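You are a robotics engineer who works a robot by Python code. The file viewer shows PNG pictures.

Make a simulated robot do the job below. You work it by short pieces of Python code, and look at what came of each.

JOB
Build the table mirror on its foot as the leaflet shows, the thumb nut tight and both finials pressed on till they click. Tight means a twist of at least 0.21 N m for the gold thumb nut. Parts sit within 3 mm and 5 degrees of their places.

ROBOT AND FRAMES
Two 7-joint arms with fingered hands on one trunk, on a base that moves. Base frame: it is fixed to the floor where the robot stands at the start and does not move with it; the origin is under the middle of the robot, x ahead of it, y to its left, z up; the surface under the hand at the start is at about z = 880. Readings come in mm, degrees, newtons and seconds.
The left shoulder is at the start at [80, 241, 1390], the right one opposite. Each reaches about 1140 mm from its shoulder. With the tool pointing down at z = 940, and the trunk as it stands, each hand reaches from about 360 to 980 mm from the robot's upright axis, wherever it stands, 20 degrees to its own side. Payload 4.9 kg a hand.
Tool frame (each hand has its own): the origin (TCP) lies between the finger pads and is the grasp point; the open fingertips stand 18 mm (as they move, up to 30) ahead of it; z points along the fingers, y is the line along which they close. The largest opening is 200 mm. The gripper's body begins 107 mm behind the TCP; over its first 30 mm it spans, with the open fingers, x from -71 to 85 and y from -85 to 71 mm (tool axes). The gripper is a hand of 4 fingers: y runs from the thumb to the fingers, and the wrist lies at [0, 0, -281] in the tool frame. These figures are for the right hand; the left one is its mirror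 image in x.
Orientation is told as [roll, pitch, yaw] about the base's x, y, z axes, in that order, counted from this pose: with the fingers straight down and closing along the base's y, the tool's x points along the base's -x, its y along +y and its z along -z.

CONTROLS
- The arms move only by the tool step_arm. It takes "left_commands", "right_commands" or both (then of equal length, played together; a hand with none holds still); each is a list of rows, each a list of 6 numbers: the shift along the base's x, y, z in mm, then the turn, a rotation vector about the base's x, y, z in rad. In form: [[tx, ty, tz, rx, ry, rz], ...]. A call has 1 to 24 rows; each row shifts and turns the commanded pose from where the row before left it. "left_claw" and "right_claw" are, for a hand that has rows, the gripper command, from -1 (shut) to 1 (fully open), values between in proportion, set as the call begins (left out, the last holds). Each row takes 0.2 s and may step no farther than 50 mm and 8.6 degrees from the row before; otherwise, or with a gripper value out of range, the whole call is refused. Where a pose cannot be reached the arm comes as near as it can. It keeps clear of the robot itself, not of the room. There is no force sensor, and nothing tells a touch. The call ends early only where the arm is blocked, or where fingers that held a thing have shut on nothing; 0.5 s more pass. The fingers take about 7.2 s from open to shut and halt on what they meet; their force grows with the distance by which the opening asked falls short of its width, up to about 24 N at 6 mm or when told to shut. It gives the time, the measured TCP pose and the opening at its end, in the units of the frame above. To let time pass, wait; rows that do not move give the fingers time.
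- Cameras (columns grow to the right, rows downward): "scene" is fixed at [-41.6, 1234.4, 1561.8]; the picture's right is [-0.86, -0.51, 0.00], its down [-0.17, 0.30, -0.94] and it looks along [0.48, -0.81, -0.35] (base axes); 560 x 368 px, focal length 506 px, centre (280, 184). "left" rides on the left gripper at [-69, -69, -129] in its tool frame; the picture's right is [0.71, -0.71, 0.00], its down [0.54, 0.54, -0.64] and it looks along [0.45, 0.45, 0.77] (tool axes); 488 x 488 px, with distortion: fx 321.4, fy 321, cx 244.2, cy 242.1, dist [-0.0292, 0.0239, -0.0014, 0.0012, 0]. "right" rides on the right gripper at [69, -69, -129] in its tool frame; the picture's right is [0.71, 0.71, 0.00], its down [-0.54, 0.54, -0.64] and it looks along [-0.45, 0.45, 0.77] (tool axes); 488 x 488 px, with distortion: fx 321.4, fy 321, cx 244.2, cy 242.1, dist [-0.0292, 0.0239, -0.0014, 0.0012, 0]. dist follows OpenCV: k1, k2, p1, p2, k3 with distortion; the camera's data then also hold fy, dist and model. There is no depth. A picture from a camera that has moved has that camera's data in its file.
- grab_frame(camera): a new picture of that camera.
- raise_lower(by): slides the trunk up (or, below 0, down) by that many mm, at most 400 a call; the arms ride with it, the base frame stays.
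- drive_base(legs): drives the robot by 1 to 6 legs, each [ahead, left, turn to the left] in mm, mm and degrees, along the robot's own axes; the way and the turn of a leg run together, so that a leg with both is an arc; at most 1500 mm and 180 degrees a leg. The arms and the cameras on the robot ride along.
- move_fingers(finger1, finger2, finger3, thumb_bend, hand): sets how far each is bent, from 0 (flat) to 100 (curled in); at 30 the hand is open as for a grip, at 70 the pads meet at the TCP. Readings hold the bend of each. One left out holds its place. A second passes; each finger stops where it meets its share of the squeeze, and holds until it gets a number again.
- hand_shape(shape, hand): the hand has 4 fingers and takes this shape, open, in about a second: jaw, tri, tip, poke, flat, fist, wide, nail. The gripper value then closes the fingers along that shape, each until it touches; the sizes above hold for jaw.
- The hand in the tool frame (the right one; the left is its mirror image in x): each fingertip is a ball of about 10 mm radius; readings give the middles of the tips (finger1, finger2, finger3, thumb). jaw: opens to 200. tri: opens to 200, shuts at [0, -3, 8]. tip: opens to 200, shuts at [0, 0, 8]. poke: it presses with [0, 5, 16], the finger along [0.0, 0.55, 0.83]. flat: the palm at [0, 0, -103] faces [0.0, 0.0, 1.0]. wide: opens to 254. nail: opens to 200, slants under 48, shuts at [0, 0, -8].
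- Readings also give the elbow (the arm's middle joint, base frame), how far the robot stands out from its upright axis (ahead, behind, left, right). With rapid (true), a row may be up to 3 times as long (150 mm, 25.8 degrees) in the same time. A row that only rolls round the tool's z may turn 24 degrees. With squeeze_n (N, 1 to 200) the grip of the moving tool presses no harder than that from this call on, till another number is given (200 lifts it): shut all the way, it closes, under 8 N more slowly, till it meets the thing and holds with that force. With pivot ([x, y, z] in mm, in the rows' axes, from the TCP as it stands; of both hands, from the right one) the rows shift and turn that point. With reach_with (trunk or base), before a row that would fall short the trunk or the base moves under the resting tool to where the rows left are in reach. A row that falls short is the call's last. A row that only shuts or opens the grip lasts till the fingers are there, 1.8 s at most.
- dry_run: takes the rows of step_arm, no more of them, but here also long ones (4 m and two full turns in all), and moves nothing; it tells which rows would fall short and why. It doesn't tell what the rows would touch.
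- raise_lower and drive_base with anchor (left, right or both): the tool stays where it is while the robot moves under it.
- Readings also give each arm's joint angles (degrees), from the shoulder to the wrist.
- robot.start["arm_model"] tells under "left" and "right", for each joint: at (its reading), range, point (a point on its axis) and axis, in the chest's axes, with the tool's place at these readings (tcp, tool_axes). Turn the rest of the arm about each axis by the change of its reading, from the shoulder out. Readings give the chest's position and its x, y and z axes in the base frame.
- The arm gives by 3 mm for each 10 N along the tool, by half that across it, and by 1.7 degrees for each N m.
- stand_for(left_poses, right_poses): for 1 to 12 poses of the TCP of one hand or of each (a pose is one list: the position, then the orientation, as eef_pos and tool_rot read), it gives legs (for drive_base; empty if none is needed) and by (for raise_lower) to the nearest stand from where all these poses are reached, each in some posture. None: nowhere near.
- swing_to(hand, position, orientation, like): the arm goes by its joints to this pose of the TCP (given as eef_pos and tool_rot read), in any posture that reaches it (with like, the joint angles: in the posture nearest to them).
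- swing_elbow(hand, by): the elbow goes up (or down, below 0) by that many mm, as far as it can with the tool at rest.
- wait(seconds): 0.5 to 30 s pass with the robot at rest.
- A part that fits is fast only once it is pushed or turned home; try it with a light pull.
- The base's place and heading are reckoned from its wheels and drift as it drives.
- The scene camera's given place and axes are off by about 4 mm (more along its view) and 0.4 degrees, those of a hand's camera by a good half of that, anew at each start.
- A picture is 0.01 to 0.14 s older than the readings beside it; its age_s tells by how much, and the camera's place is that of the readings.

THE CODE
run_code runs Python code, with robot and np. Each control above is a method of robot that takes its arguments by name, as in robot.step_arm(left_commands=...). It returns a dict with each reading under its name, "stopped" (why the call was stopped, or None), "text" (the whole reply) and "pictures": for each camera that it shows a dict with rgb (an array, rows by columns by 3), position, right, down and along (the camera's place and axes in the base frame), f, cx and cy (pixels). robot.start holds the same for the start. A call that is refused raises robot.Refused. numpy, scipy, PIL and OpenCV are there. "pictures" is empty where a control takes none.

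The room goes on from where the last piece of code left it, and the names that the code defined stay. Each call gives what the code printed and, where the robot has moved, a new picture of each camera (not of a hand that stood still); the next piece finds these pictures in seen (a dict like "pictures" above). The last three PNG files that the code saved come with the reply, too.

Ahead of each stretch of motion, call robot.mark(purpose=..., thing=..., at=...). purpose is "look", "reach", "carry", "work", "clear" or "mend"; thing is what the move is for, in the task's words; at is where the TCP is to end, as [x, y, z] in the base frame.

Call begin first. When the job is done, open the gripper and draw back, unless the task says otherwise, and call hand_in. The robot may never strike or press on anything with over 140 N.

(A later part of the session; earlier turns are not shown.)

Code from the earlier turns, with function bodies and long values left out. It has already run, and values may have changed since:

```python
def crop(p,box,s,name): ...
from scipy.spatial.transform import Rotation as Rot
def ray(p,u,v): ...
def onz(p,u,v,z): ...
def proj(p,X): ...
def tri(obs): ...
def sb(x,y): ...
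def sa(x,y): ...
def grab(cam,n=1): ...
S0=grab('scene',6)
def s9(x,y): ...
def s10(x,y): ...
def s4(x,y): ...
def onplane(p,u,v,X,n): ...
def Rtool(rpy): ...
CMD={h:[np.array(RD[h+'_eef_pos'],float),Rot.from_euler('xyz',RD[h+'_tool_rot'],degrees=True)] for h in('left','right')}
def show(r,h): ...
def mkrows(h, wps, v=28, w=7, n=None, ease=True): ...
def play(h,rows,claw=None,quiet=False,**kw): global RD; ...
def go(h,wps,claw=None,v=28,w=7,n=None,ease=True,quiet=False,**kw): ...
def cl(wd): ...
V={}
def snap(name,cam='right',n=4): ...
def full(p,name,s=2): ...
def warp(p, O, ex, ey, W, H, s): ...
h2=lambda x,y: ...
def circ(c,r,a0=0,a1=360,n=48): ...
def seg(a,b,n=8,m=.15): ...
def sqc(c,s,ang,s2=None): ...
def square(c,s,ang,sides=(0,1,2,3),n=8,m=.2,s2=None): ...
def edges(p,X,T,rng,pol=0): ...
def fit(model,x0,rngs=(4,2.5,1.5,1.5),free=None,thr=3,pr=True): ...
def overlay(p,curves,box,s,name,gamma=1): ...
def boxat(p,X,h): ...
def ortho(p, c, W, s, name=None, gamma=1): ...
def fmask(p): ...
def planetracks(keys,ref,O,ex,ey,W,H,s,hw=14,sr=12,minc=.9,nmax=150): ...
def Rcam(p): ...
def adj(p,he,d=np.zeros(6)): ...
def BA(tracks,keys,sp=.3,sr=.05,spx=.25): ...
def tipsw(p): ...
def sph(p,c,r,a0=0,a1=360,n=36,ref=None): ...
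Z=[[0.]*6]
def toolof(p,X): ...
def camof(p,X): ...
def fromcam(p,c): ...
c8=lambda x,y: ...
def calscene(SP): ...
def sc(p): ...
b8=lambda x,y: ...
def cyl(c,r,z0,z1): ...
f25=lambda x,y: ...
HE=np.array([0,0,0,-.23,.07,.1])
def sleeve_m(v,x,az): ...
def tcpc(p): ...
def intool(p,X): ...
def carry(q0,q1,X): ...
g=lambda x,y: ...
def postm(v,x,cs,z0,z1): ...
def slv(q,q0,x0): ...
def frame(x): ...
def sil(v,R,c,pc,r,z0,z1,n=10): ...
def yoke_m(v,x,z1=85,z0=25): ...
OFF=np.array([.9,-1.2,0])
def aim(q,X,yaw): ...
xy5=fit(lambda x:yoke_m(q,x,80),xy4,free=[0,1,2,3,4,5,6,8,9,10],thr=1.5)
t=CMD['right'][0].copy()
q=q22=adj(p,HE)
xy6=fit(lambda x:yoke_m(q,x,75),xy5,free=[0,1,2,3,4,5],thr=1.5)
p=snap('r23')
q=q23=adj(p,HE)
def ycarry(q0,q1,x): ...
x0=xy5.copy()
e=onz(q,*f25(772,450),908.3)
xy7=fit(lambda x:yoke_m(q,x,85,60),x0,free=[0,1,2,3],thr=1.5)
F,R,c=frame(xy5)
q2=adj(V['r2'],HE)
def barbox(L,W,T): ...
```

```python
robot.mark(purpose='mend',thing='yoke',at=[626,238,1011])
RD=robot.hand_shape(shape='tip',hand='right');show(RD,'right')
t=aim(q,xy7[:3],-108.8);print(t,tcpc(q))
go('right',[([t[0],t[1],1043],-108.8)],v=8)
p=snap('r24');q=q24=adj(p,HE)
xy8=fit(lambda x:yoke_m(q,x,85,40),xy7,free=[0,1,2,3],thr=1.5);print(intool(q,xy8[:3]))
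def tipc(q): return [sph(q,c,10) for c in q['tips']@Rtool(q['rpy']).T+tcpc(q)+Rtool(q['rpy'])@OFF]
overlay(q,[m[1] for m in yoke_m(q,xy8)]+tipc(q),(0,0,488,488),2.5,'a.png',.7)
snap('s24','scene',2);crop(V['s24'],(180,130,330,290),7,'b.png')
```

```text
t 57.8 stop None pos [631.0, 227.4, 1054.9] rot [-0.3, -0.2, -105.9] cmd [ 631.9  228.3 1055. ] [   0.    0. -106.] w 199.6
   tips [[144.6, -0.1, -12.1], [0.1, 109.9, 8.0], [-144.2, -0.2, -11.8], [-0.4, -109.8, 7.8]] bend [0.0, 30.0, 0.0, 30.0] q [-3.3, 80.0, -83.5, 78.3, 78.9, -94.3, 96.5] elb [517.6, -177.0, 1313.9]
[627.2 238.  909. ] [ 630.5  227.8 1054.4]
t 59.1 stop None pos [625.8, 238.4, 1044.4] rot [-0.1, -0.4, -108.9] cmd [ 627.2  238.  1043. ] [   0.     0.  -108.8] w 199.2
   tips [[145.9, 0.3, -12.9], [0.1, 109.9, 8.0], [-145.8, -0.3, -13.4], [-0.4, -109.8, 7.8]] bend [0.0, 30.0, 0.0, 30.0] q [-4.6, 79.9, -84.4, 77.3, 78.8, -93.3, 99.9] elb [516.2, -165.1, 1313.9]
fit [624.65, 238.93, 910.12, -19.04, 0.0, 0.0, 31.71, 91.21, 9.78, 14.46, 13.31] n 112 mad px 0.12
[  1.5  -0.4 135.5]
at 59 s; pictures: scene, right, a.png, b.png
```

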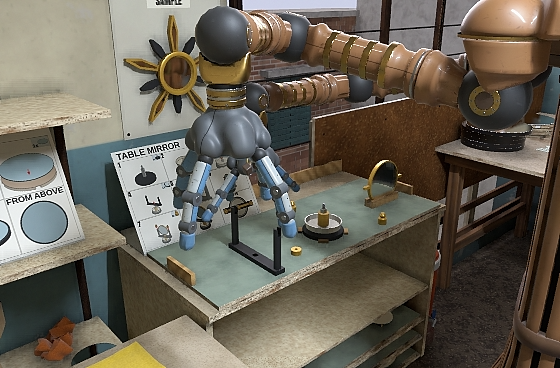

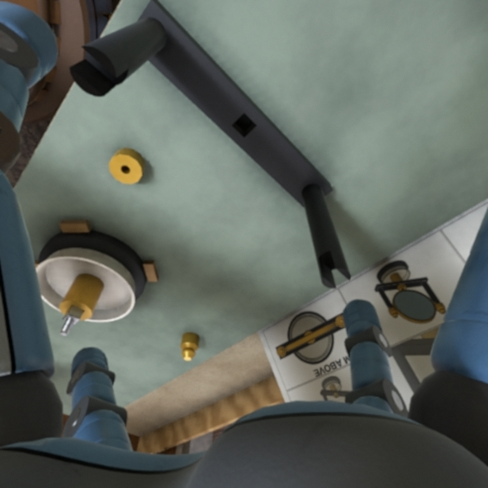

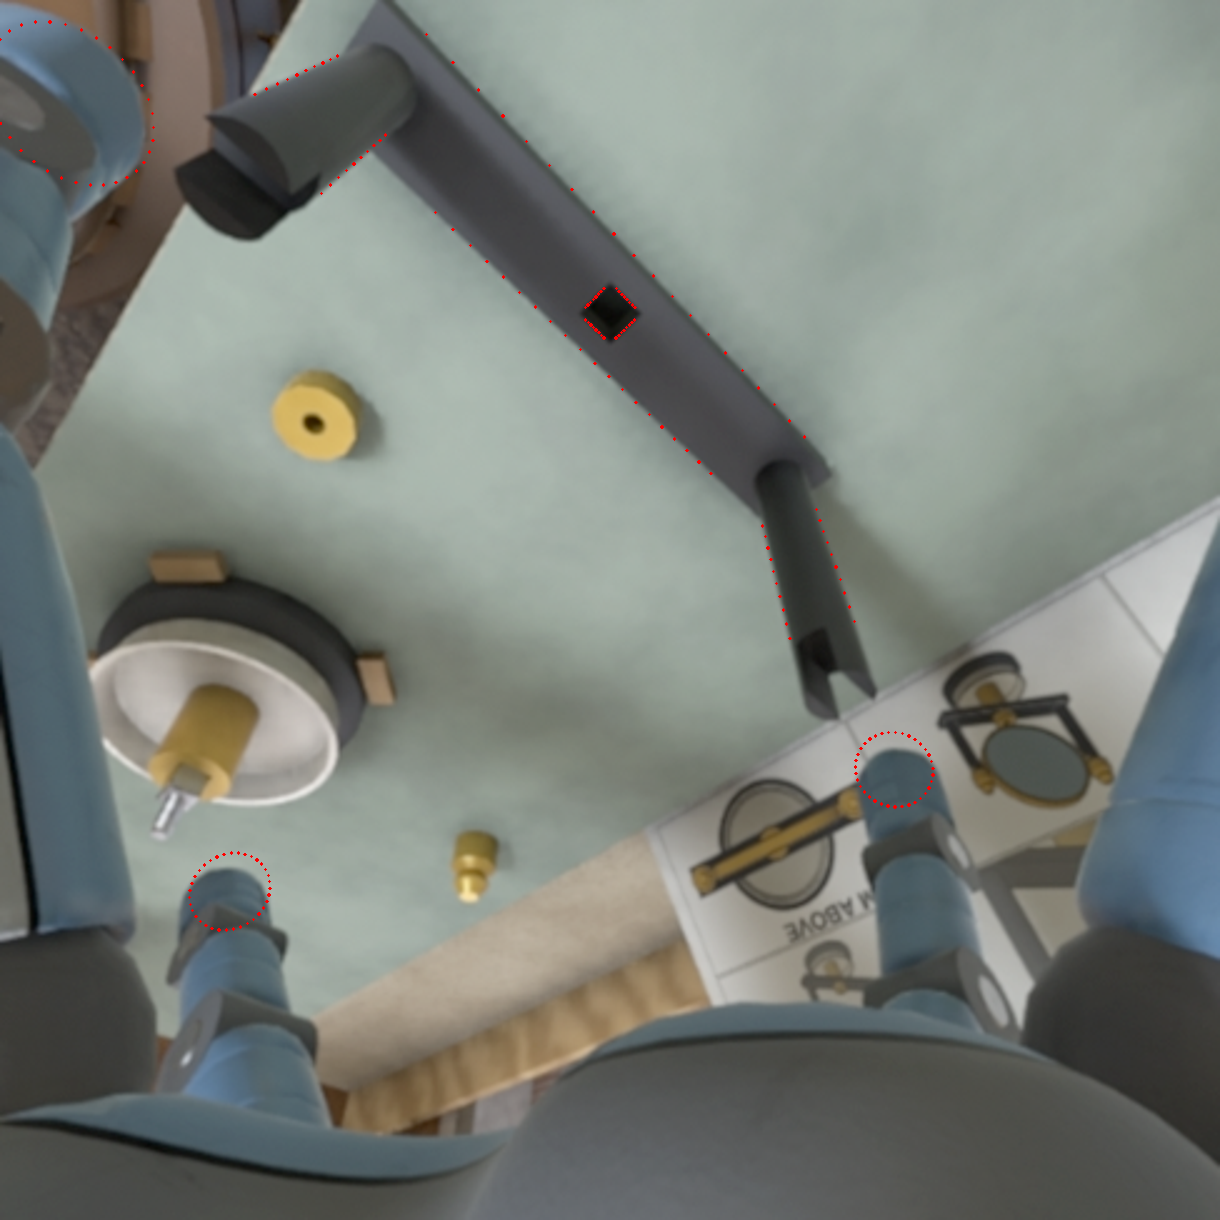

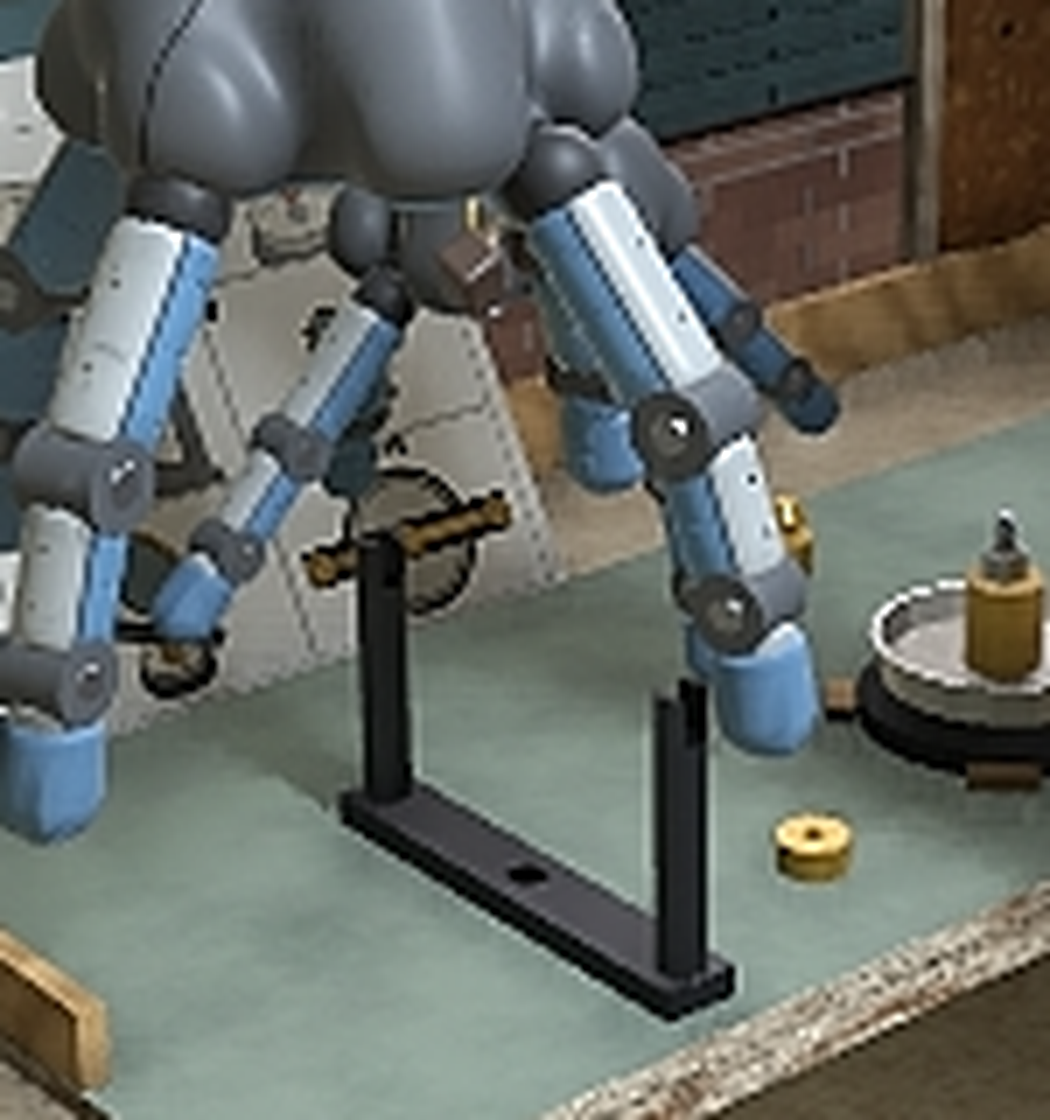

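```python
t=np.array([626.5,238.7])
go('right',[([*t,1038],-109),([*t,1012.5],-109)],v=6,quiet=True);print(RD['right_eef_pos'],RD['right_fingertips'])
play('right',Z,claw=-1,squeeze_n=24)
p=snap('r25');q=q25=adj(p,HE)
xy9=fit(lambda x:yoke_m(q,x,75),xy8,free=[0,1,2,3,4,5],thr=1.5);print(intool(q,xy9[:3]))
robot.mark(purpose='carry',thing='yoke',at=[544,-7,1076])
go('right',[([*t,1024],-109)],v=4,ease=False)
p=snap('r26');q=q26=adj(p,HE)
xy10=fit(lambda x:yoke_m(q,x,75),ycarry(q25,q,xy9),free=[0,1,2,3,4,5],thr=1.5);print(intool(q,xy10[:3]))
overlay(q,[m[1] for m in yoke_m(q,xy10)],(0,0,488,488),2.5,'a.png',.7)
```

```text
[624.2, 239.3, 1012.4] [[145.9, 0.3, -12.9], [0.1, 109.9, 8.0], [-145.8, -0.3, -13.4], [-0.4, -109.8, 7.8]]
t 62.2 stop None pos [625.2, 238.8, 1013.7] rot [-0.1, -0.4, -108.9] cmd [ 626.5  238.7 1012.5] [   0.    0. -109.] w 192.1
   tips [[130.1, -0.1, 0.7], [-0.3, 104.2, 8.6], [-129.0, -0.1, 0.5], [0.2, -103.0, 9.4]] bend [15.0, 32.0, 16.0, 32.0] q [-4.8, 77.6, -85.3, 76.7, 76.7, -91.7, 99.7] elb [514.9, -163.3, 1294.8]
fit [624.94, 239.26, 908.86, -18.89, -0.01, -0.27, 31.71, 91.21, 9.78, 14.46, 13.31] n 112 mad px 0.08
[  1.4   1.1 105.9]
t 63.3 stop None pos [623.8, 238.4, 1024.5] rot [-0.2, -0.5, -109.0] cmd [ 626.5  238.7 1024. ] [   0.    0. -109.] w 193.9
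   tips [[123.6, -0.7, 4.3], [0.1, 103.4, 9.2], [-123.1, -0.1, 4.5], [0.2, -104.4, 9.8]] bend [18.0, 32.0, 19.0, 31.0] q [-4.7, 78.5, -85.5, 77.0, 77.8, -91.9, 99.9] elb [514.8, -163.3, 1305.0]
fit [622.92, 239.18, 916.32, -19.03, -0.37, 0.26, 31.71, 91.21, 9.78, 14.46, 13.31] n 92 mad px 0.12
[  1.1  -0.5 106.2]
at 63 s; pictures: scene, right, a.png
```

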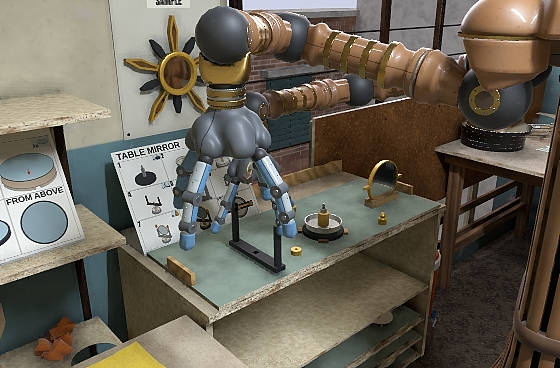

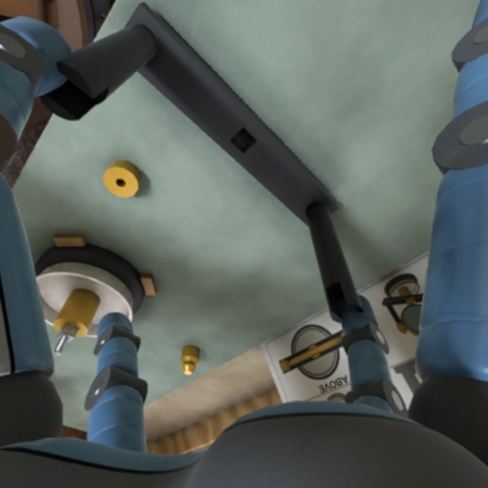

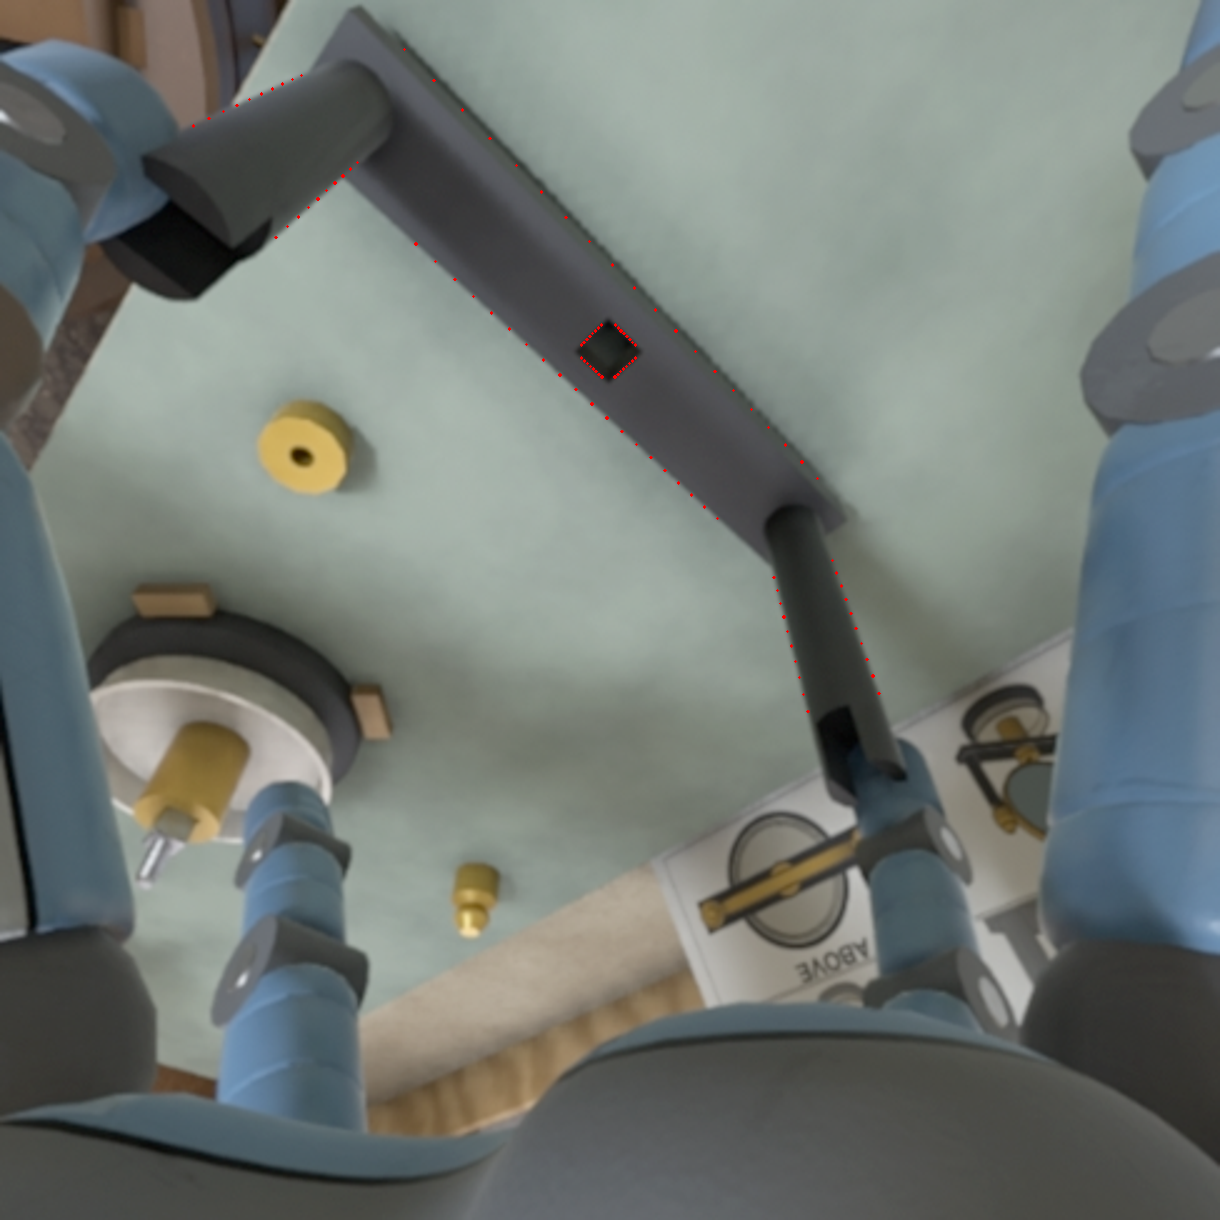

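```python
rows=mkrows('right',[([626,228,1048],-103),([620,125,1088],-58),([603,62,1116],-32),([589,18,1118],-17.8)],v=18,w=5.5)
print(len(rows),robot.dry_run(right_commands=rows[:24])['text'])
play('right',rows)
p=snap('r27');q=q27=adj(p,HE)
xy11=fit(lambda x:yoke_m(q,x,75),ycarry(q26,q,xy10),free=[0,1,2,3,4,5],thr=1.5);print(intool(q,xy11[:3]),tcpc(q))
overlay(q,[m[1] for m in yoke_m(q,xy11)],(0,0,488,488),2.5,'a.png',.7)
bx=boxat(q,[541,-6,971],40);overlay(q,[square([541,-6,971],14,72.2),circ([541,-6,962],17)],bx,10,'b.png')
```

```text
19 every row is in reach
right fingertips at the last pose, as now bent (base frame): [[470.0, 56.0, 1116.0], [620.0, 117.0, 1110.0], [705.0, -20.0, 1115.0], [556.0, -81.0, 1110.0]]
t 67.5 stop None pos [589.4, 17.2, 1120.9] rot [0.1, 0.0, -17.9] cmd [ 589.   18. 1118.] [  0.    0.  -17.8] w 193.2
   tips [[123.6, -0.7, 4.3], [0.1, 103.4, 9.2], [-124.2, 0.0, 3.5], [0.2, -104.4, 9.8]] bend [18.0, 32.0, 18.0, 31.0] q [24.6, 85.4, -84.1, 109.7, 87.2, -97.0, 12.6] elb [503.9, -390.0, 1354.4]
fit [590.37, 17.11, 1014.0, 72.13, -0.73, 0.1, 31.71, 91.21, 9.78, 14.46, 13.31] n 111 mad px 0.14
[ -0.9  -0.8 106.3] [ 589.7   18.  1120.3]
at 68 s; pictures: scene, right, a.png, b.png
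```

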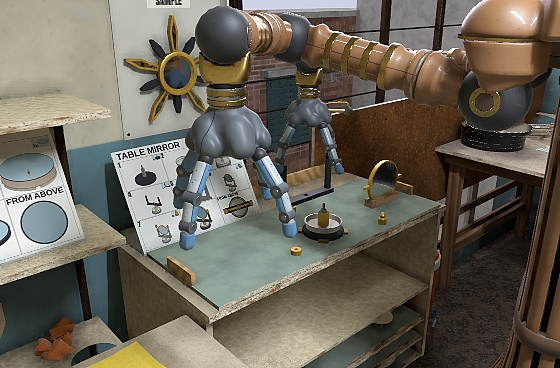

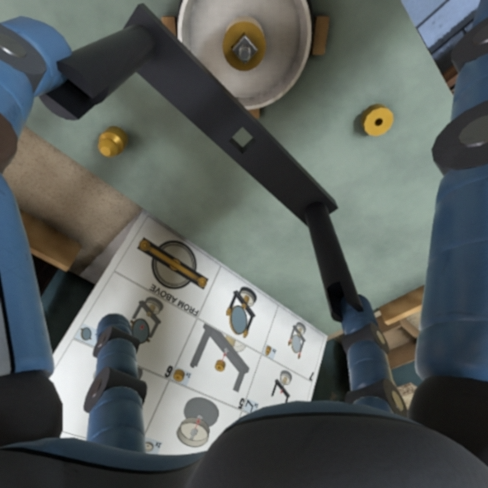

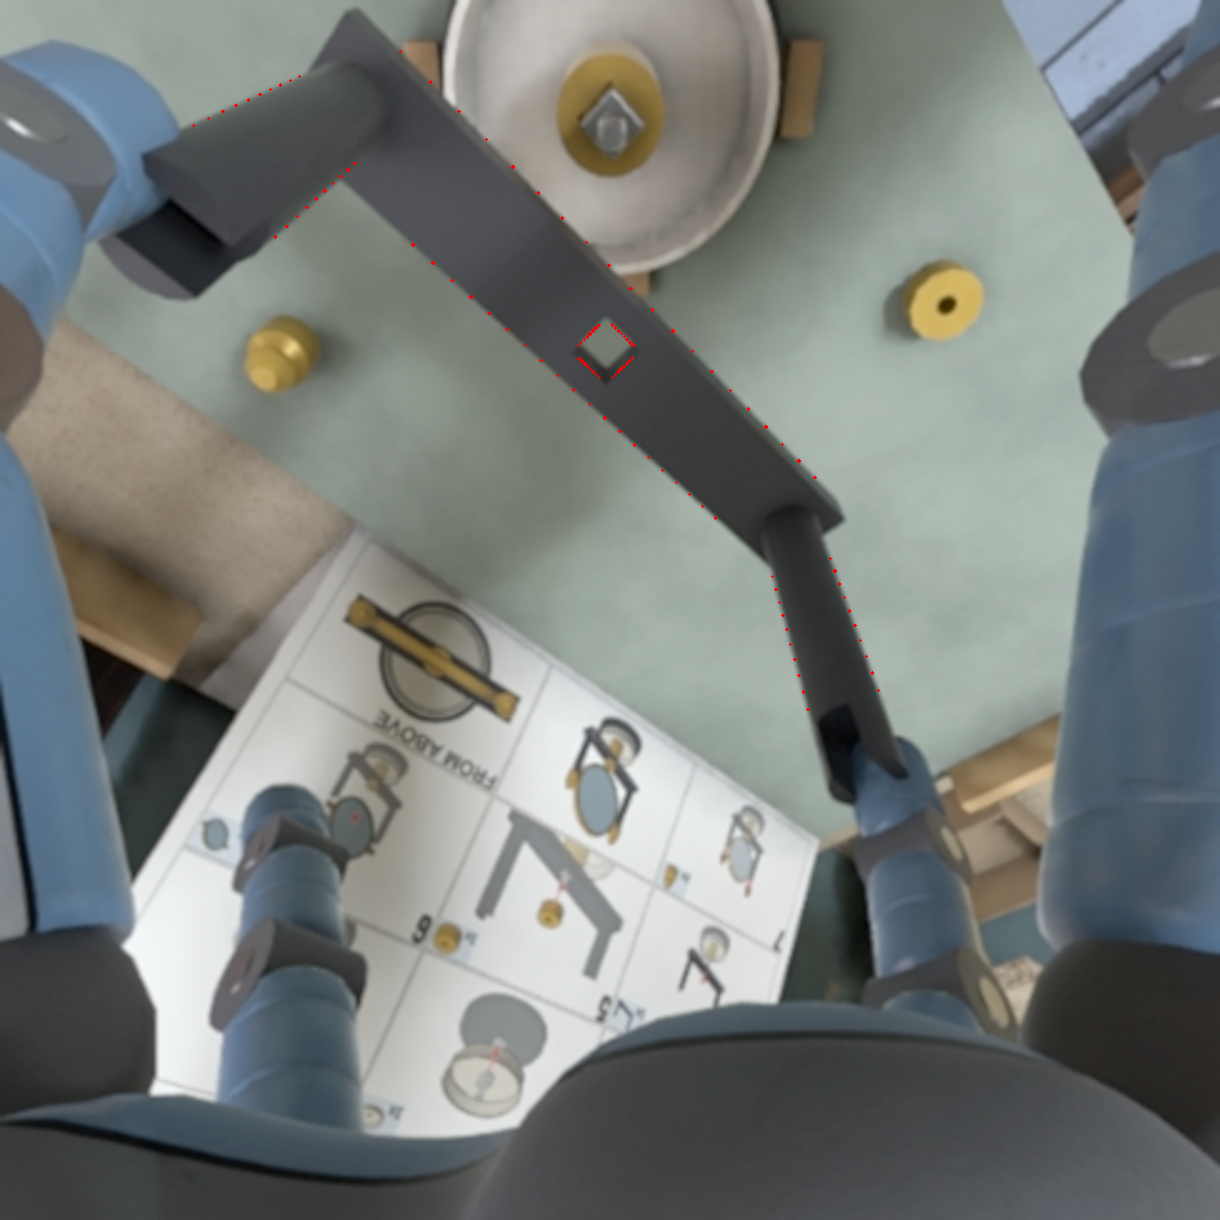

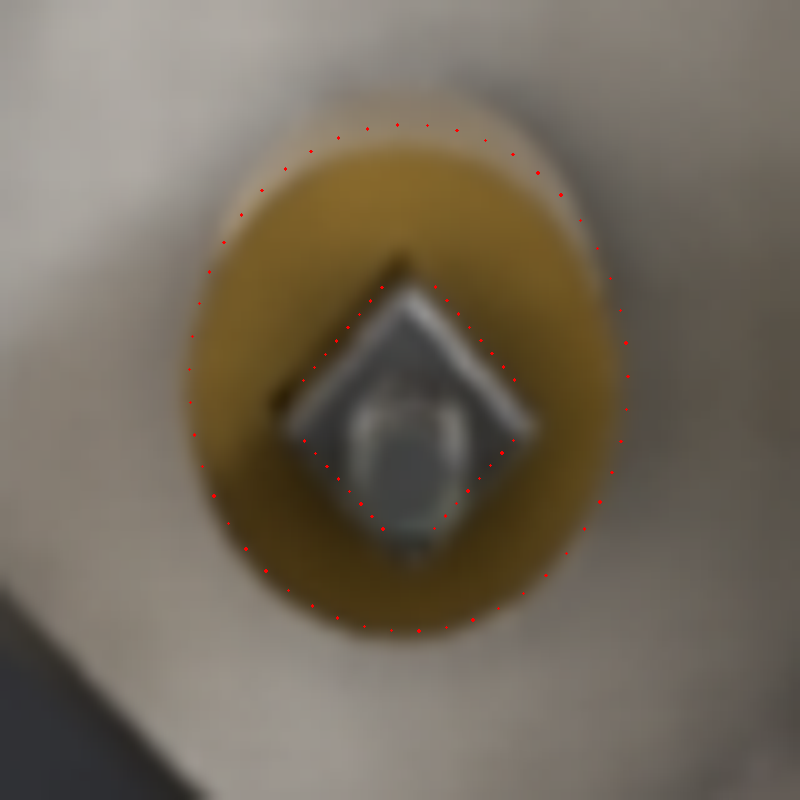

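```python
g=lambda x,y:(bx[0]+x/10-.5,bx[1]+y/10-.5)
xp=fit(lambda x:[(q,square(x[:3],x[3],x[4]),[.7,0,-1])],[*onz(q,*g(411,426),971),14,72.2],free=[0,1,3,4],rngs=(2,1.5,1.5),thr=1.5)
xsl=fit(lambda x:[(q,circ(x[:3],x[3]))],[541.5,-6,962,17],free=[0,1,3])
hh=fit(lambda x:[(q,square(x[:3],x[3],x[4]))],[*xy11[:3],14.5,72],free=[0,1,3,4],thr=1,rngs=(1.5,1.5))
crop(q,(222,118,264,160),20,'a.png')
```

```text
fit [542.1, -5.42, 971.0, 14.36, 71.66] n 32 mad px 0.11
fit [542.1, -6.09, 962.0, 16.66] n 48 mad px 0.10
fit [590.35, 17.21, 1014.0, 15.03, 71.54] n 32 mad px 0.10
at 68 s; pictures: a.png
```

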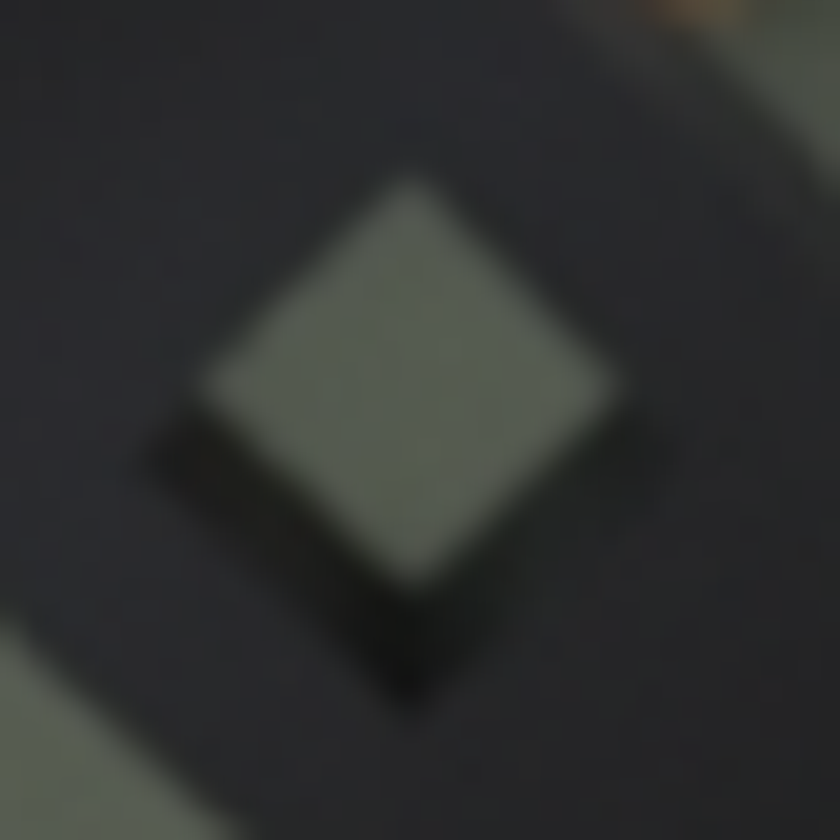

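```python
xr27=fit(lambda x:[(q,circ(x[:3],x[3],40,150,30),-1),(q,circ(x[:3],x[3],-100,-65,12),-1)],[542,-6,933,56.45],free=[0,1,2])
go('right',[([544,-3.5,1110],-17.8),([541.6,-4.9,1106],-17.8)],v=10)
p=snap('r28');q=q28=adj(p,HE)
def yoke_n(q,x): return yoke_m(q,x,75)[1:]
xy12=fit(lambda x:yoke_n(q,x),ycarry(q27,q,xy11),free=[0,1,2,3,4,5],thr=1.5,rngs=(2,1.5,1.5));print(intool(q,xy12[:3]),tcpc(q))
xr28=fit(lambda x:[(q,circ(x[:3],x[3],110,215,30),-1),(q,circ(x[:3],x[3],-45,-5,12),-1)],[542,-6,933,56.45],free=[0,1,2])
overlay(q,[m[1] for m in yoke_m(q,xy12)]+[circ(xr28[:3],56.45),circ(xr28[:3]+xsl[:3]-xr27[:3],16.7)],(165,50,325,210),8,'a.png',.7)
```

```text
fit [542.44, -5.57, 932.64, 56.45] n 39 mad px 0.09
t 69.6 stop None pos [540.5, -5.3, 1107.4] rot [0.1, -0.1, -18.0] cmd [ 541.6   -4.9 1106. ] [  0.    0.  -17.8] w 193.2
   tips [[129.3, 0.3, -0.4], [0.1, 103.4, 9.2], [-124.2, 0.0, 3.5], [0.2, -104.4, 9.8]] bend [16.0, 32.0, 18.0, 31.0] q [28.4, 83.7, -85.6, 118.8, 86.2, -96.8, 17.9] elb [493.8, -416.8, 1342.4]
fit [540.35, -5.2, 999.22, 71.99, -0.61, -0.02, 31.71, 91.21, 9.78, 14.46, 13.31] n 79 mad px 0.11
[ -0.4  -1.1 106.3] [ 540.1   -4.1 1105.5]
fit [541.62, -5.81, 931.46, 56.45] n 42 mad px 0.04
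at 70 s; pictures: scene, right, a.png
```

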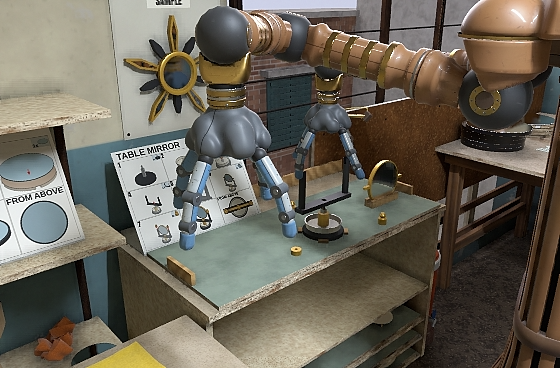

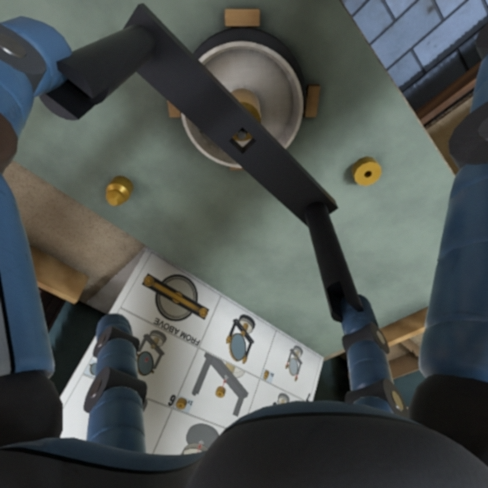

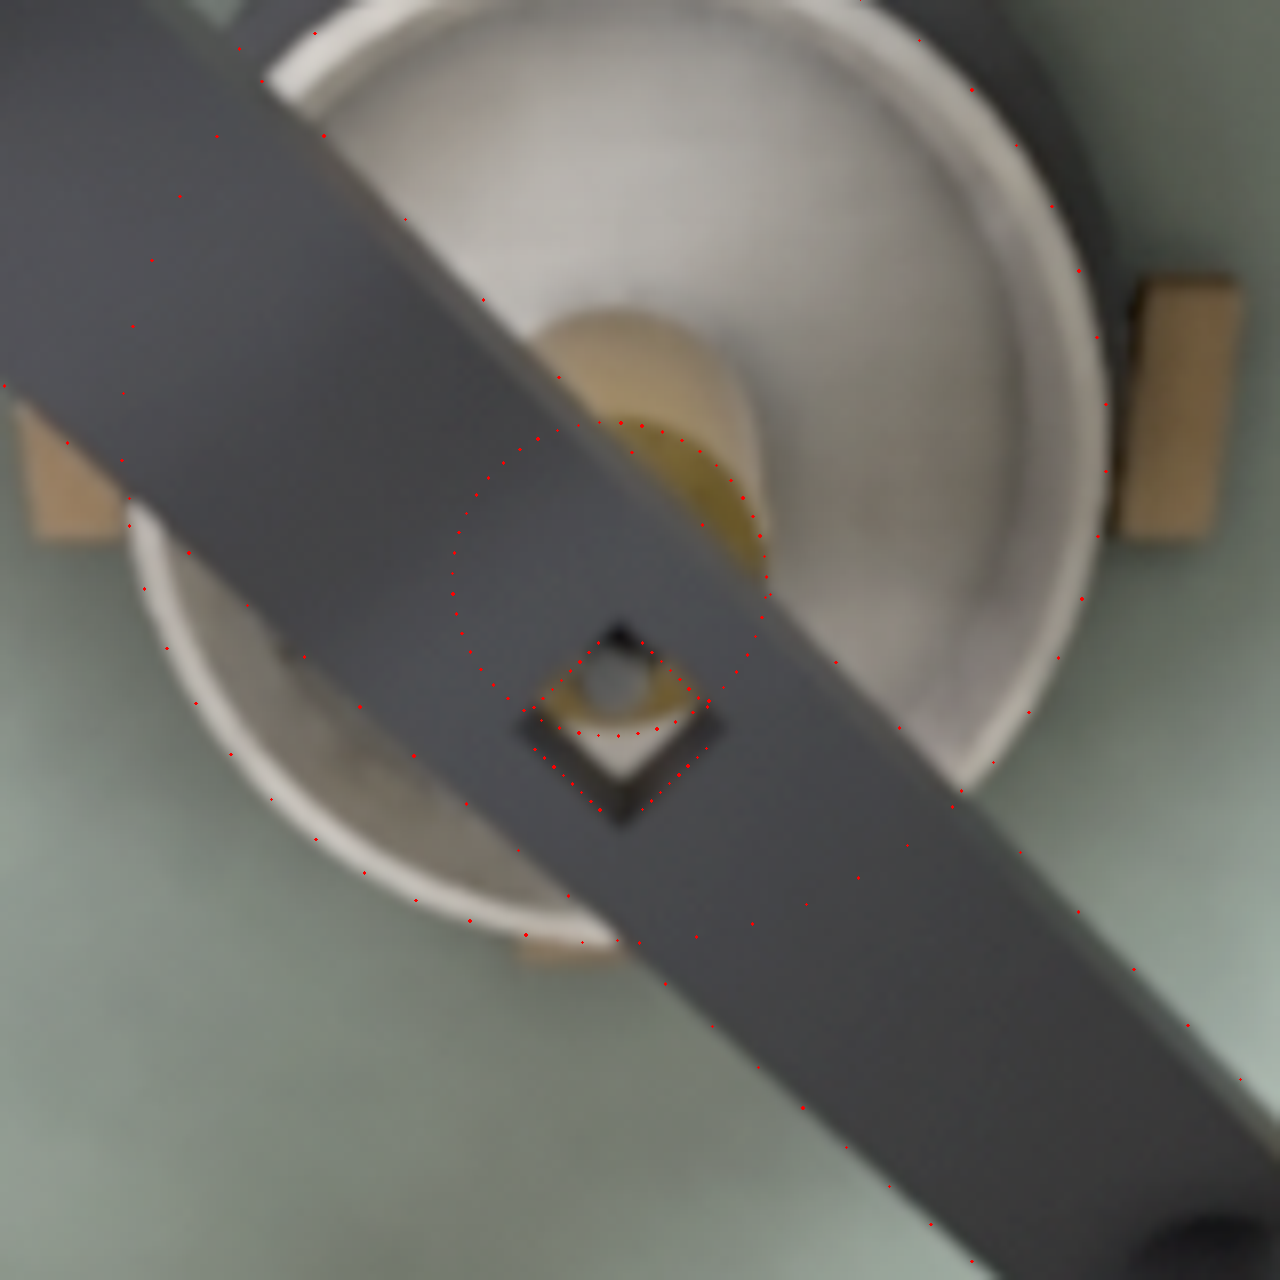

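```python
go('right',[([542.4,-5.4,1101],-17.8),([542.4,-5.4,1088.5],-17.8)],v=5,ease=False)
def ymeas(name,q0,x0):
    p=snap(name);q=adj(p,HE)
    x=fit(lambda x:yoke_n(q,x),ycarry(q0,q,x0),free=[0,1,2,3,4,5],thr=1.5,rngs=(3,2,1.5,1.5))
    r=fit(lambda x:[(q,circ(x[:3],x[3],110,175,30),-1),(q,circ(x[:3],x[3],-45,-5,12),-1)],[542,-6,932,56.45],free=[0,1,2])
    print('in tool',intool(q,x[:3]),'post-hole',(r[:3]+[-.34,.1,38.4]-x[:3]).round(2).tolist())
    overlay(q,[m[1] for m in yoke_m(q,x)][1:]+[circ(r[:3],56.45)],(165,50,325,210),8,'a.png',.7);crop(q,(222,118,264,160),20,'b.png')
    return q,x
q29,xy13=ymeas('r29',q28,xy12)
```

```text
t 70.9 stop None pos [540.7, -5.9, 1090.0] rot [0.1, -0.1, -18.0] cmd [ 542.4   -5.4 1088.5] [  0.    0.  -17.8] w 193.9
   tips [[129.3, 0.3, -0.4], [0.1, 103.4, 9.2], [-124.2, 0.0, 3.5], [0.2, -104.4, 9.8]] bend [16.0, 32.0, 18.0, 31.0] q [28.6, 82.5, -87.1, 118.6, 84.3, -96.1, 17.5] elb [490.4, -416.5, 1332.3]
fit [542.56, -5.43, 984.18, 71.98, -0.64, 0.07, 31.71, 91.21, 9.78, 14.46, 13.31] n 80 mad px 0.11
fit [542.96, -5.7, 933.79, 56.45] n 42 mad px 0.05
in tool [ -0.5  -1.3 106.3] post-hole [0.07, -0.17, -11.98]
at 71 s; pictures: scene, right, a.png, b.png
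```

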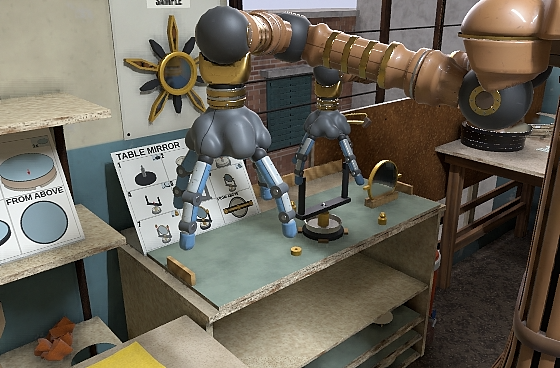

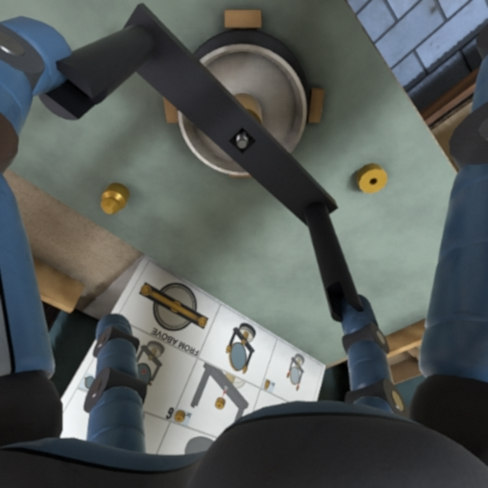

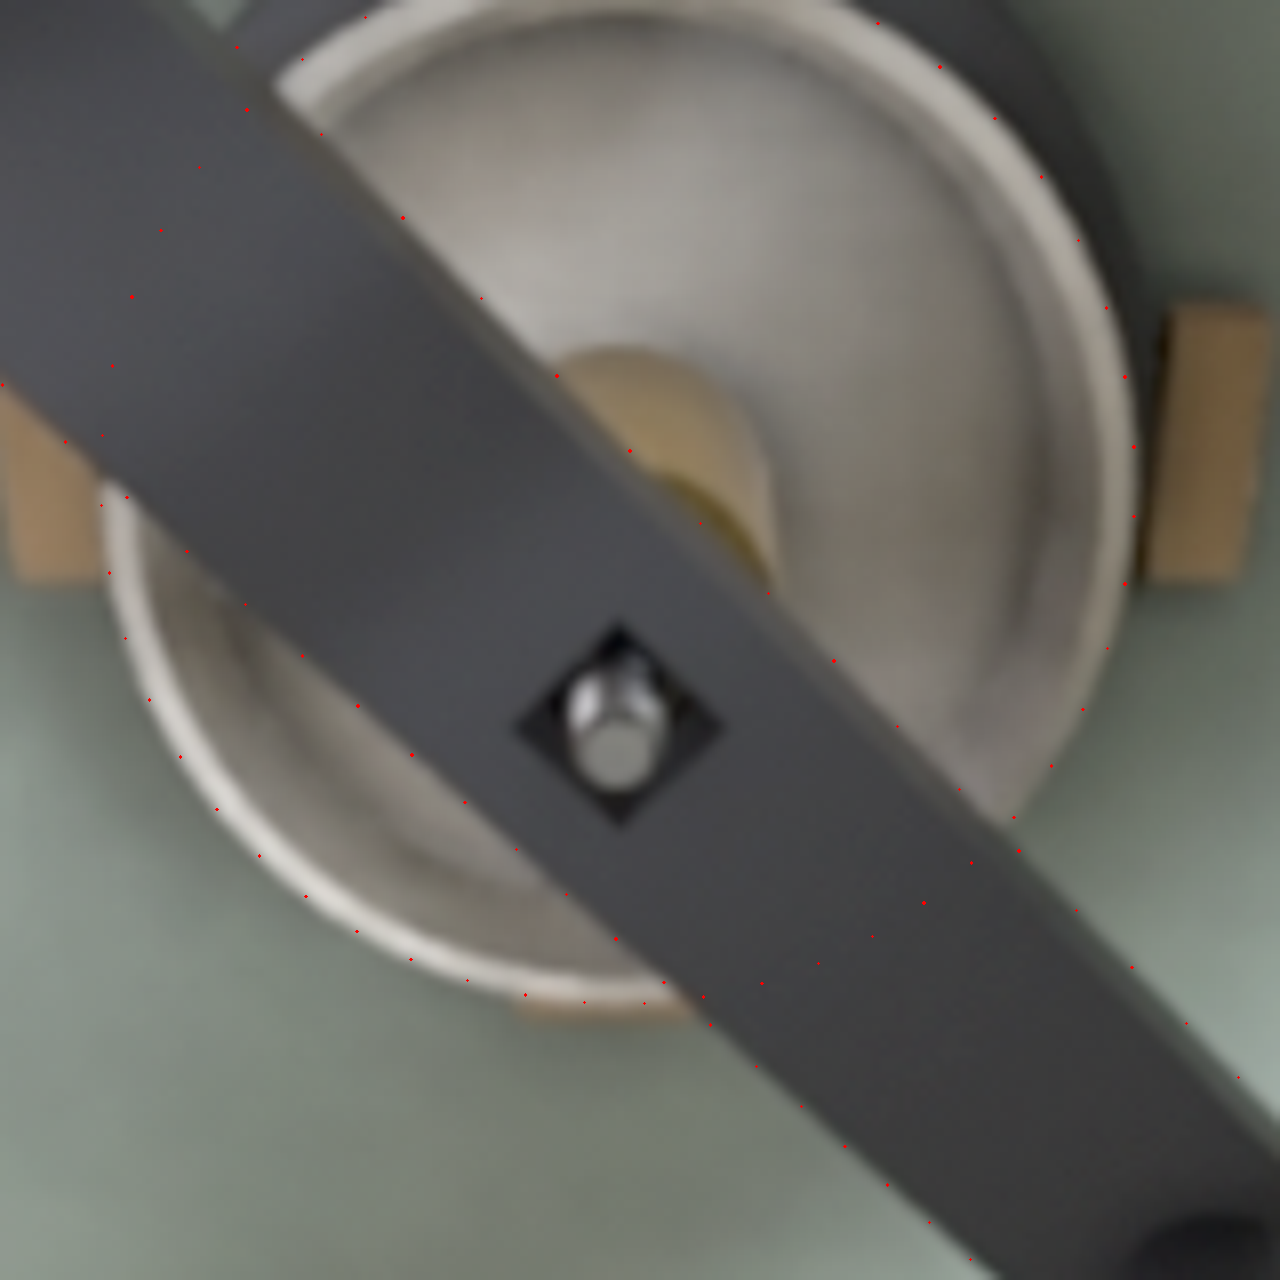

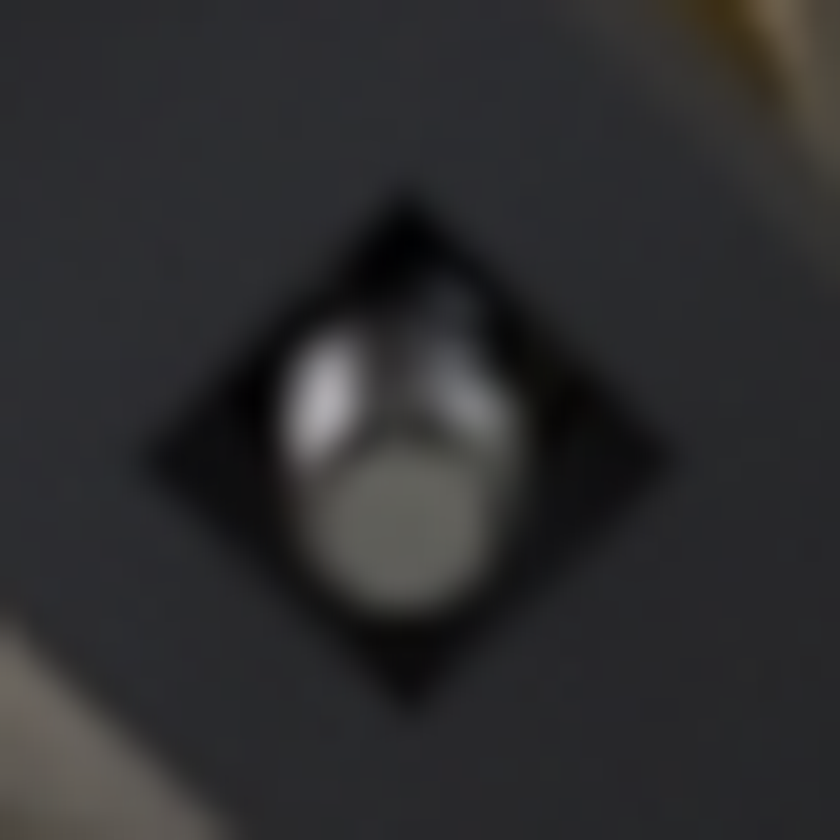

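```python
go('right',[([542.45,-5.55,1076.2],-17.7)],v=2,ease=False)
q30,xy14=ymeas('r30',q29,xy13)
```

```text
t 72.6 stop None pos [542.1, -5.6, 1078.6] rot [0.0, -0.1, -18.0] cmd [ 542.5   -5.5 1076.2] [  0.    0.  -17.7] w 193.8
   tips [[129.3, 0.3, -0.4], [-1.6, 104.1, 8.6], [-124.2, 0.0, 3.5], [0.2, -104.4, 9.8]] bend [16.0, 32.0, 18.0, 31.0] q [28.6, 81.7, -88.0, 118.4, 83.3, -95.7, 17.3] elb [486.8, -415.0, 1325.5]
fit [542.71, -4.62, 972.98, 71.9, -0.62, -0.02, 31.71, 91.21, 9.78, 14.46, 13.31] n 79 mad px 0.09
fit [542.85, -5.03, 933.29, 56.45] n 42 mad px 0.04
in tool [ -0.7  -0.5 106. ] post-hole [-0.2, -0.31, -1.3]
at 73 s; pictures: scene, right, a.png, b.png
```

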